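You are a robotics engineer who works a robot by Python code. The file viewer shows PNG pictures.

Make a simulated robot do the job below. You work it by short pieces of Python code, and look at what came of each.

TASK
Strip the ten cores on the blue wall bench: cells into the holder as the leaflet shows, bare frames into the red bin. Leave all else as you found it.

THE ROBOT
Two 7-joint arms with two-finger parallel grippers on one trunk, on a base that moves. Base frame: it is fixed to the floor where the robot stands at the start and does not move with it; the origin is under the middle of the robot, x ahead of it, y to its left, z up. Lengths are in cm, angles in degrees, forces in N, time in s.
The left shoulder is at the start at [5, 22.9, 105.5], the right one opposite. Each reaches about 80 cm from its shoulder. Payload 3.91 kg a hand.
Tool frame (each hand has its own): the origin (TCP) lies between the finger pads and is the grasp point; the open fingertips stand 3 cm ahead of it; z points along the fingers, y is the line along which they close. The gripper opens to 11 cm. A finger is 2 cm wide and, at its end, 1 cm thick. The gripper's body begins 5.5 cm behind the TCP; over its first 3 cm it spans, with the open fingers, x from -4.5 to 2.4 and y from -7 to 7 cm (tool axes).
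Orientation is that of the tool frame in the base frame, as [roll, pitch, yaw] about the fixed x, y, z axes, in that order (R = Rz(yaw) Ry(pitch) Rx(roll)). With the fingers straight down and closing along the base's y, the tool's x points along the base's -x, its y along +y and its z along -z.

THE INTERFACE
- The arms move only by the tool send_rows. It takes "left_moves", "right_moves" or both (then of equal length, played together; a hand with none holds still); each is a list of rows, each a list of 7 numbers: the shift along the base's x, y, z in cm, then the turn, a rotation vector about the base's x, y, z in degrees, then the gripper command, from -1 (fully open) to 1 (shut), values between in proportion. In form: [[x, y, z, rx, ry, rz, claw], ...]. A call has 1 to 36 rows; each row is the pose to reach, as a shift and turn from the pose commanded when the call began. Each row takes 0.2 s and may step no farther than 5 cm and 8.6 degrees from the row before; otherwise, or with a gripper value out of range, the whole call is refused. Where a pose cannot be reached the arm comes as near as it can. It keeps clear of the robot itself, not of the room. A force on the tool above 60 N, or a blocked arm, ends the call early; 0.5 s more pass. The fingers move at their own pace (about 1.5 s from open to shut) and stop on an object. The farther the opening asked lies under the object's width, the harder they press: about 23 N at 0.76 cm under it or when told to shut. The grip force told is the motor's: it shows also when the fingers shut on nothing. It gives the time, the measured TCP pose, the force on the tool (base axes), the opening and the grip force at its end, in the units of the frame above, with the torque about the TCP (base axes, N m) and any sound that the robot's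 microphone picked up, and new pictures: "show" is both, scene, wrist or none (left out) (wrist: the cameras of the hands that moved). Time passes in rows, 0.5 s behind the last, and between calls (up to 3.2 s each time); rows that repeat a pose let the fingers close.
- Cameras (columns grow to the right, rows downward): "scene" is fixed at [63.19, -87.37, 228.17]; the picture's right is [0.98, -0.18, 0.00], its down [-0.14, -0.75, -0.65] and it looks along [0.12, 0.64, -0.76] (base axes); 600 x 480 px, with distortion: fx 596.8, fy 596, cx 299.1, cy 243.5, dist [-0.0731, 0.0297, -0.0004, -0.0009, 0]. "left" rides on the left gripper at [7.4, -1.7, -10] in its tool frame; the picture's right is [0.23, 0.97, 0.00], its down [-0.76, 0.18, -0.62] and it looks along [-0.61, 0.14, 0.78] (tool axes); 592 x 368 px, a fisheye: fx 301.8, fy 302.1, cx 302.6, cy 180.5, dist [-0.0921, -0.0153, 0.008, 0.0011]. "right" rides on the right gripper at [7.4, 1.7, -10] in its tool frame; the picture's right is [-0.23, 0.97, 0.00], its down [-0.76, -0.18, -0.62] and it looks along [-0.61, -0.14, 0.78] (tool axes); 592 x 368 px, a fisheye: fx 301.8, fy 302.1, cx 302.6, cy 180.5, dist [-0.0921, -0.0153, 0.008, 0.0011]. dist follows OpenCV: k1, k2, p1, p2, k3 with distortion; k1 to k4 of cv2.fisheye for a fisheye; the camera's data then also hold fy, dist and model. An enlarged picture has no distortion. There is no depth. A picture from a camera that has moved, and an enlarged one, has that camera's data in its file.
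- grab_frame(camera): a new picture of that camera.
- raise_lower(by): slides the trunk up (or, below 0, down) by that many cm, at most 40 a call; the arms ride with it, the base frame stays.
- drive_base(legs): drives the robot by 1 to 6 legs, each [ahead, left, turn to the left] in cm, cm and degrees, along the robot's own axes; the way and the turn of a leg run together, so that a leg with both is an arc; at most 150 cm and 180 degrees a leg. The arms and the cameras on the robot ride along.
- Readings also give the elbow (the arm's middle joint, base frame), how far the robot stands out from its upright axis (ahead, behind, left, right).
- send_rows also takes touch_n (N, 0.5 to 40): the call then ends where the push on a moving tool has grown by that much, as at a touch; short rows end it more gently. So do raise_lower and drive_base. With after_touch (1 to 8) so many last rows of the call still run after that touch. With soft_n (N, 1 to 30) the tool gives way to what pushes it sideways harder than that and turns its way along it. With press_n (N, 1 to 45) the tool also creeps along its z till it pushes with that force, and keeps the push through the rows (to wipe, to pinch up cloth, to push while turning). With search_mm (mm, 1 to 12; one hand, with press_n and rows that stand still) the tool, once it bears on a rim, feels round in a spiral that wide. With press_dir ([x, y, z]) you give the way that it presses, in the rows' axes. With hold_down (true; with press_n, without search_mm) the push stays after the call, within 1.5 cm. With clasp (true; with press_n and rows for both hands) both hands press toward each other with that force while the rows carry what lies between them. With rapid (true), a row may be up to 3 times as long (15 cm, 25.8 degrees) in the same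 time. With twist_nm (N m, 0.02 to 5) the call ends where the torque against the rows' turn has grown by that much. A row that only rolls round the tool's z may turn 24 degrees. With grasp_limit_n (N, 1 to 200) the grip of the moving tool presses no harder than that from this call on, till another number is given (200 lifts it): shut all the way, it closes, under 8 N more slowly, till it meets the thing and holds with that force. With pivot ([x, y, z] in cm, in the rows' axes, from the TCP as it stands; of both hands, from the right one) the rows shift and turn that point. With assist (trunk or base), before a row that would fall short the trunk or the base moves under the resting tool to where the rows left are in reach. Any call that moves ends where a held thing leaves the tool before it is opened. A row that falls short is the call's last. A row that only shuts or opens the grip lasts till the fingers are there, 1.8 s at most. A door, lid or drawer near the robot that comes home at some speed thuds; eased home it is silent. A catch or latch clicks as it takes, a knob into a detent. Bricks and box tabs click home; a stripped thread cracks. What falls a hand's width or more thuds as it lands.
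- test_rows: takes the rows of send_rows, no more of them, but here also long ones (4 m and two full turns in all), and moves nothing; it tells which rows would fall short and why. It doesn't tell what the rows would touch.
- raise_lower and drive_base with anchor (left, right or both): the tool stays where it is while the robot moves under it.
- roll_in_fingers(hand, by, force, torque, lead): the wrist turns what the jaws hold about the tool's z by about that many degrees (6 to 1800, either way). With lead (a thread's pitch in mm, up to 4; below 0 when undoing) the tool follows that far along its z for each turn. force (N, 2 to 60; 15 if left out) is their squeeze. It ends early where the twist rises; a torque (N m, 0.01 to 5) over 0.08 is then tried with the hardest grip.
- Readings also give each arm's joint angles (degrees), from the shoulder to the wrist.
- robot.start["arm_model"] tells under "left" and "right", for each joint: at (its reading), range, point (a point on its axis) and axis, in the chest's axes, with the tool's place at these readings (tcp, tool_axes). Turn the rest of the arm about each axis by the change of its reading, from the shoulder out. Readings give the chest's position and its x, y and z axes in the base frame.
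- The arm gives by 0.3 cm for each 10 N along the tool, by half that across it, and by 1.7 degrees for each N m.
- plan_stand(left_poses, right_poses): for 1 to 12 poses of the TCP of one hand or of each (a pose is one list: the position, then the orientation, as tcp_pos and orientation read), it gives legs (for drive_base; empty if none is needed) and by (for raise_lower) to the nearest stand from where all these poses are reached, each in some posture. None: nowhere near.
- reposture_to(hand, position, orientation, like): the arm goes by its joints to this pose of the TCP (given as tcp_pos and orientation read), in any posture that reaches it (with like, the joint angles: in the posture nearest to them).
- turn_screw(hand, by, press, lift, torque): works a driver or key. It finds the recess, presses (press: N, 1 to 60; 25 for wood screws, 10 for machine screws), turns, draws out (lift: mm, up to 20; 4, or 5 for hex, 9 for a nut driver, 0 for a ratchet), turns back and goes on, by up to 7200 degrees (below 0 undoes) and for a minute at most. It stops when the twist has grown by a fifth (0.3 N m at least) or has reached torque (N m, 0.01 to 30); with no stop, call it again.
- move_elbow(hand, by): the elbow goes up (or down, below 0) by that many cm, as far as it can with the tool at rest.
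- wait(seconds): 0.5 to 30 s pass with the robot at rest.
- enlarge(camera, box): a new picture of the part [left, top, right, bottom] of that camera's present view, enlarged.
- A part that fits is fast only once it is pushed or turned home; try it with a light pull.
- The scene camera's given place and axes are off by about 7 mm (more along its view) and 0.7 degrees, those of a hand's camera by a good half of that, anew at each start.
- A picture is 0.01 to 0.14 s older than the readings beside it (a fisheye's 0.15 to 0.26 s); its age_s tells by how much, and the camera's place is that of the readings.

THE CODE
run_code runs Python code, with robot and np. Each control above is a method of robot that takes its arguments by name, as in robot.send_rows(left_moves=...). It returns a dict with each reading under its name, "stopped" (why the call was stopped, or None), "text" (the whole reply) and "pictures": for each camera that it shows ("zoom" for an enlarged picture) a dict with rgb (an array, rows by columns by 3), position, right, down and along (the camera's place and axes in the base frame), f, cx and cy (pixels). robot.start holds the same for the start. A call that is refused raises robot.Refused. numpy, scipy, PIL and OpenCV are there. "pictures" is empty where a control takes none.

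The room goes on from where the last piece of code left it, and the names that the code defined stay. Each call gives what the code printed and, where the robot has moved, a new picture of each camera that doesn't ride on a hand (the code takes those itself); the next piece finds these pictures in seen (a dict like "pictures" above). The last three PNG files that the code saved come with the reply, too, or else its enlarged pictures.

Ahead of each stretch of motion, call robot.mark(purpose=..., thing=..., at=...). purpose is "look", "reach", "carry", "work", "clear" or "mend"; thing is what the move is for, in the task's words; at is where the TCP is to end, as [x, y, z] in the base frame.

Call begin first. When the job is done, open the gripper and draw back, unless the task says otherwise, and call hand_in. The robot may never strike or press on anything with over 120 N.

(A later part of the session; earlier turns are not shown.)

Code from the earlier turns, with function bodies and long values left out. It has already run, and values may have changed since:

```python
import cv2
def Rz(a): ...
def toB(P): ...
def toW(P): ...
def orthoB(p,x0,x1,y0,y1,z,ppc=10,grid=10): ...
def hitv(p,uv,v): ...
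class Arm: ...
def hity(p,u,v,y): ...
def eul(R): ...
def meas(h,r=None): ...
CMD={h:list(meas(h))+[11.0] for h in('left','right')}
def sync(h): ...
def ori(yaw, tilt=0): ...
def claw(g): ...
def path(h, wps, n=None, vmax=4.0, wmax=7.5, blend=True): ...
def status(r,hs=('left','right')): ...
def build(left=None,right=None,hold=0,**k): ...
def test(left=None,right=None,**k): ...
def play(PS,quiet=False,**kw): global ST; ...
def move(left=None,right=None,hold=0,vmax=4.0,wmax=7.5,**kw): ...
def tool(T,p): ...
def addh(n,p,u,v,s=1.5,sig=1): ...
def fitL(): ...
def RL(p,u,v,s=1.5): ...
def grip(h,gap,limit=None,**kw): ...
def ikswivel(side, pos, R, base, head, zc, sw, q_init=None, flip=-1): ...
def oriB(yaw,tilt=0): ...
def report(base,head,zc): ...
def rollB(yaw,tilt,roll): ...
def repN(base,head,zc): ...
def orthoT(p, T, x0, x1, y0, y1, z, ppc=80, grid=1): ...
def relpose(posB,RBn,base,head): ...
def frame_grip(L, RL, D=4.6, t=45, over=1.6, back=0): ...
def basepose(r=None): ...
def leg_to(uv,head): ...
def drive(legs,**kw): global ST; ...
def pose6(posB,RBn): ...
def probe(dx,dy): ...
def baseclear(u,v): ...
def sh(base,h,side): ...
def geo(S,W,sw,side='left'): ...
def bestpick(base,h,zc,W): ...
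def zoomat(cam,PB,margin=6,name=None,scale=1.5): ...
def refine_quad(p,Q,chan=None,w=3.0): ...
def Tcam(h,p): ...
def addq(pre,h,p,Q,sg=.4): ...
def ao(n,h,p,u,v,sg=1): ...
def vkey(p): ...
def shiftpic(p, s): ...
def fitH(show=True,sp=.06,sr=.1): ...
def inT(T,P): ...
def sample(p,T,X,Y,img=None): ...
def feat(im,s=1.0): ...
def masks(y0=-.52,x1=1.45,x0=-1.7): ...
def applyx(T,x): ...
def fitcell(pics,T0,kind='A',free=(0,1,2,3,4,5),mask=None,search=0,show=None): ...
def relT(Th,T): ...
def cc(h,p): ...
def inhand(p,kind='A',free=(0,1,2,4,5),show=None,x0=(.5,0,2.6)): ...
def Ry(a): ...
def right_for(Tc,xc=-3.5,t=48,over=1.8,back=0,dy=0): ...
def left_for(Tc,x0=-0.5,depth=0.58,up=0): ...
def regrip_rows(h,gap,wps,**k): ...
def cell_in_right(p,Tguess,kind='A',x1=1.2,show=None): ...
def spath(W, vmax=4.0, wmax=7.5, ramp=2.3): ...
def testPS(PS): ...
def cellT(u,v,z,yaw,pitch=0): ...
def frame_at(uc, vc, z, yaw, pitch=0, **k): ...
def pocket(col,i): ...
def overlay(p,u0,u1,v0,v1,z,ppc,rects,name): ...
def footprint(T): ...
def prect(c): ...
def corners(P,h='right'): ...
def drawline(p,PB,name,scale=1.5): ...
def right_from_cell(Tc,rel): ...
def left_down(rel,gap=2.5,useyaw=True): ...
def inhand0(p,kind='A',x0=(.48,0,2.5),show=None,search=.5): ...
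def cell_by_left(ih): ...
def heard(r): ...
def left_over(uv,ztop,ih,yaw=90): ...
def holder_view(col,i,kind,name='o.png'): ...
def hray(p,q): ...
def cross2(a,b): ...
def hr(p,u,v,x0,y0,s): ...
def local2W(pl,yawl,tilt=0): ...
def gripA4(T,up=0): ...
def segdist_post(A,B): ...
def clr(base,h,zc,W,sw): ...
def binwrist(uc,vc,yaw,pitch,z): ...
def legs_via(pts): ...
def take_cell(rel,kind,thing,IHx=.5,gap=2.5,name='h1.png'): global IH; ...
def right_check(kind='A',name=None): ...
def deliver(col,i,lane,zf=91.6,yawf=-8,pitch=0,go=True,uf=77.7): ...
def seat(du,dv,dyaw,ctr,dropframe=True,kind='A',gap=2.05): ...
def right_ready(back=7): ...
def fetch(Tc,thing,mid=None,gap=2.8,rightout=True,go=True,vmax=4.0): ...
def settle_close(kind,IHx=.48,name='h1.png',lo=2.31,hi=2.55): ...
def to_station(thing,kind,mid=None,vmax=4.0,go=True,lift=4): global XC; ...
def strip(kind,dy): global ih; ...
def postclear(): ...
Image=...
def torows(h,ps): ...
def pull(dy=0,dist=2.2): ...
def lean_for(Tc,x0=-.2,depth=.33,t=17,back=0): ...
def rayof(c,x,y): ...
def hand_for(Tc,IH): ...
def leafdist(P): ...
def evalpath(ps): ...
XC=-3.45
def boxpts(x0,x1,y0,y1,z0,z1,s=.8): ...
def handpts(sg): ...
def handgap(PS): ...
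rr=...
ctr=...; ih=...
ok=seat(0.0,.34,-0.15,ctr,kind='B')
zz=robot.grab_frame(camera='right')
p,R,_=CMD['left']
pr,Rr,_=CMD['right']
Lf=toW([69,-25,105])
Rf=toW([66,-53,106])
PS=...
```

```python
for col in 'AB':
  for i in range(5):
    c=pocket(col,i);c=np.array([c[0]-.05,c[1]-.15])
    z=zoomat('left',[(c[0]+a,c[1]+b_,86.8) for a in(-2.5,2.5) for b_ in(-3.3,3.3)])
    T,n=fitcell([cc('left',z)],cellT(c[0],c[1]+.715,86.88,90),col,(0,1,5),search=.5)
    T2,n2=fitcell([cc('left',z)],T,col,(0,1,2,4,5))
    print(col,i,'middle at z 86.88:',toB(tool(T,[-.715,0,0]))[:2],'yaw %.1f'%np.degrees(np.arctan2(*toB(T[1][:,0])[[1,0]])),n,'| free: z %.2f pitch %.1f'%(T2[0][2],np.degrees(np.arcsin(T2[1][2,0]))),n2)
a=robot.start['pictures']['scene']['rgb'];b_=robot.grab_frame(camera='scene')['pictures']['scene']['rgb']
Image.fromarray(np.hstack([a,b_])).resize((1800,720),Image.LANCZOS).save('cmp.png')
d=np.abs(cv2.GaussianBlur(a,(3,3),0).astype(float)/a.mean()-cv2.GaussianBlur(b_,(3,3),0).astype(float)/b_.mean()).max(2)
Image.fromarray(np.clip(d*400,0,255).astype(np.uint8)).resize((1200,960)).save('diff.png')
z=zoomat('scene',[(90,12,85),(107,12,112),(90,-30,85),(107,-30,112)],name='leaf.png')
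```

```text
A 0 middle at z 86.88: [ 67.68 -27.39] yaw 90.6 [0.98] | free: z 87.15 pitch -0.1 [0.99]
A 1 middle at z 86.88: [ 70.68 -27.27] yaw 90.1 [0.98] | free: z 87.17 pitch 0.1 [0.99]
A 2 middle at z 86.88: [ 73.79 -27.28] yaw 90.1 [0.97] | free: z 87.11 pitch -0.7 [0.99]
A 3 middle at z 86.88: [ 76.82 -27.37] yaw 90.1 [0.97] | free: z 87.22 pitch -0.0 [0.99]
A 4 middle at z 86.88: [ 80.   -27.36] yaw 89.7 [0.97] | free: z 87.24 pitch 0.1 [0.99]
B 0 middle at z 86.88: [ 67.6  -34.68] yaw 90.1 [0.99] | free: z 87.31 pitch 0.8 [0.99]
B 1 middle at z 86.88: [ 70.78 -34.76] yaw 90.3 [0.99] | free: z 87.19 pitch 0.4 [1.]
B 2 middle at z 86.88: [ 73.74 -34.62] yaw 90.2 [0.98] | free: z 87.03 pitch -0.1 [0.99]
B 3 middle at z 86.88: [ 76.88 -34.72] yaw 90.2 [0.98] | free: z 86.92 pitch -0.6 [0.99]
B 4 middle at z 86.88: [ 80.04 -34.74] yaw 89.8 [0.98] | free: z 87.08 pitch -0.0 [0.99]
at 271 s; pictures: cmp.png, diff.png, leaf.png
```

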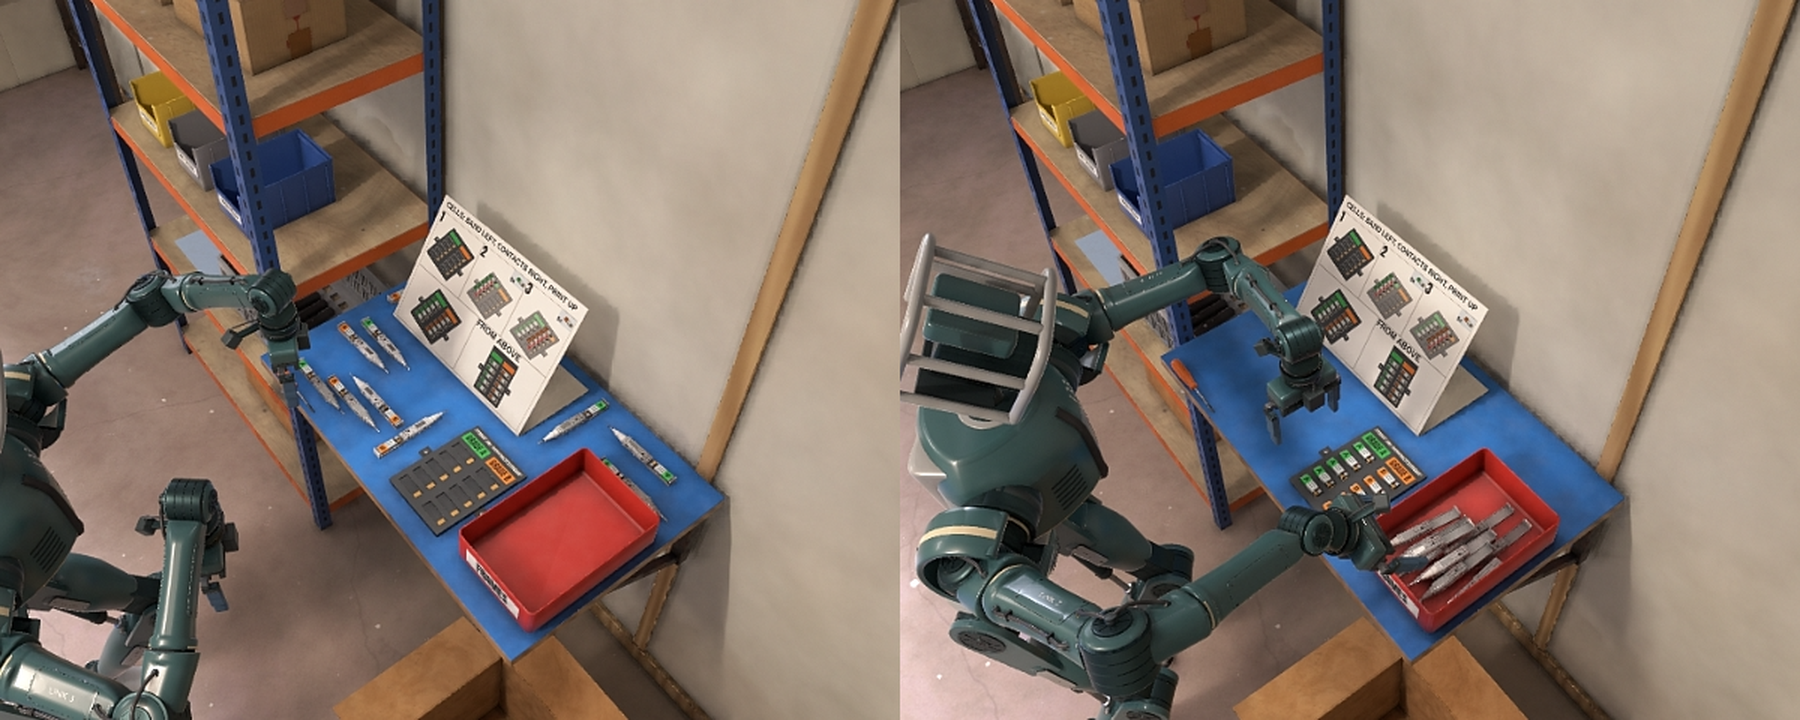

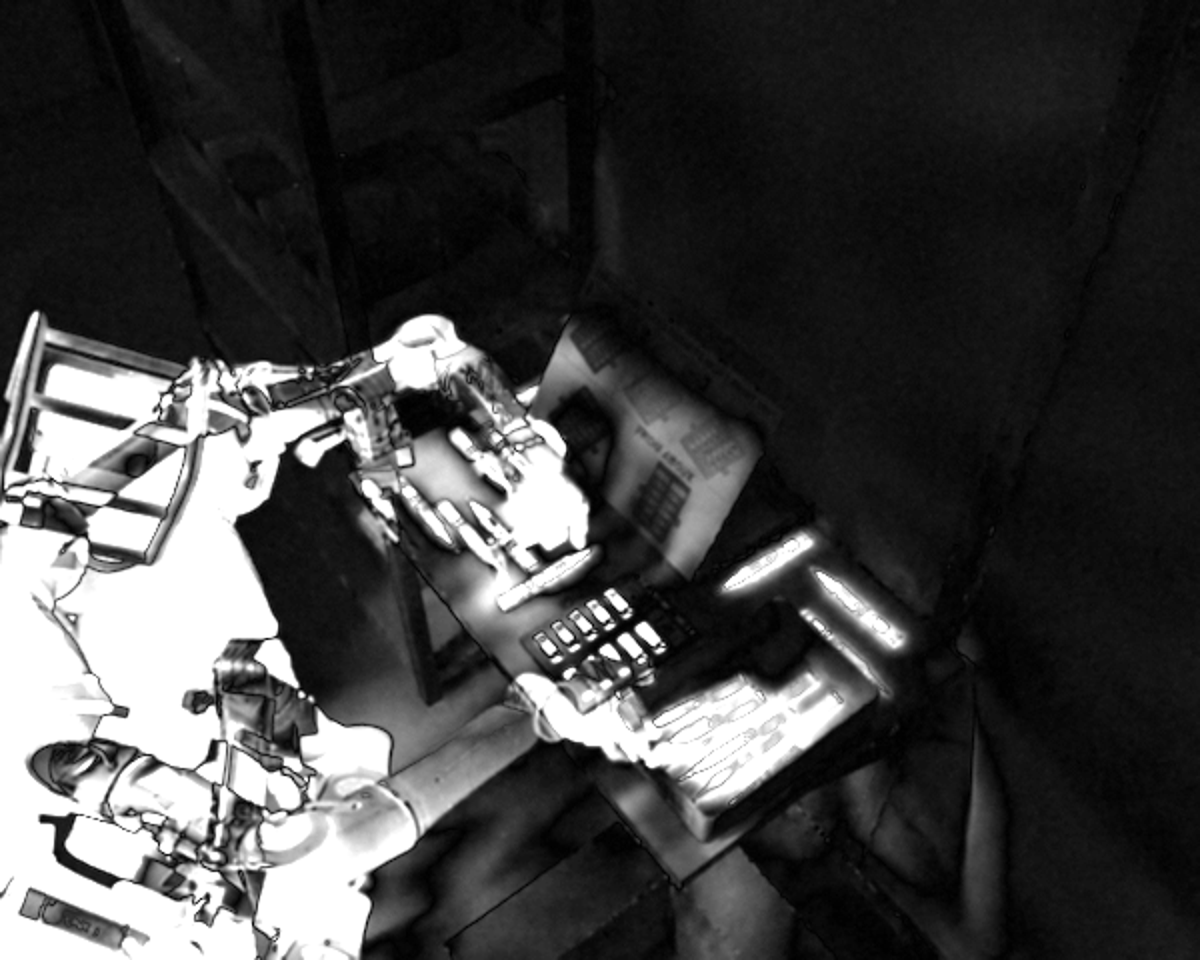

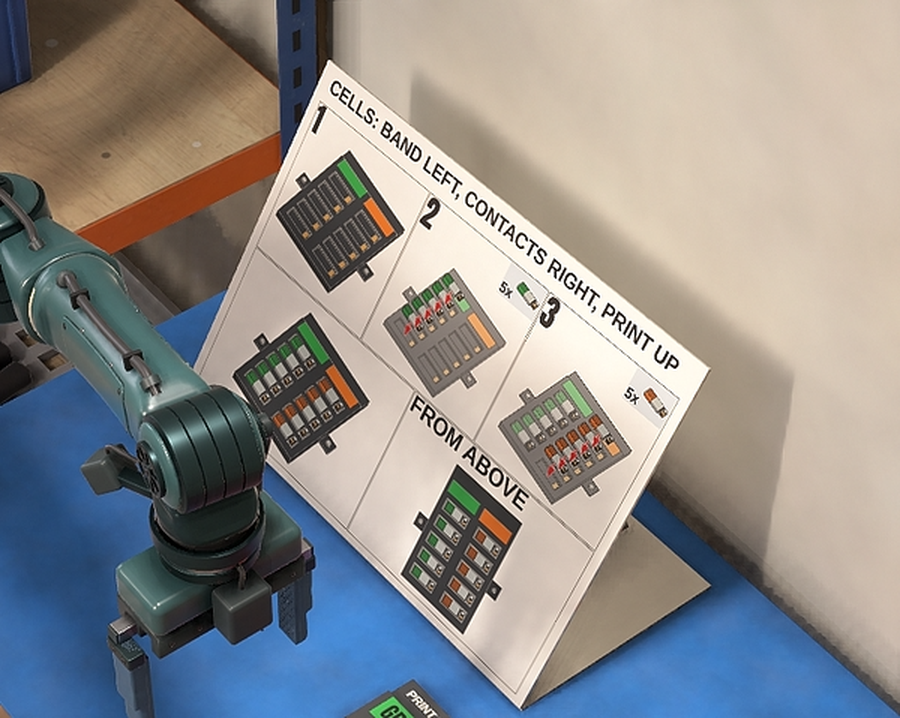

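Request:
hand_in()

```text
Handed in.
```

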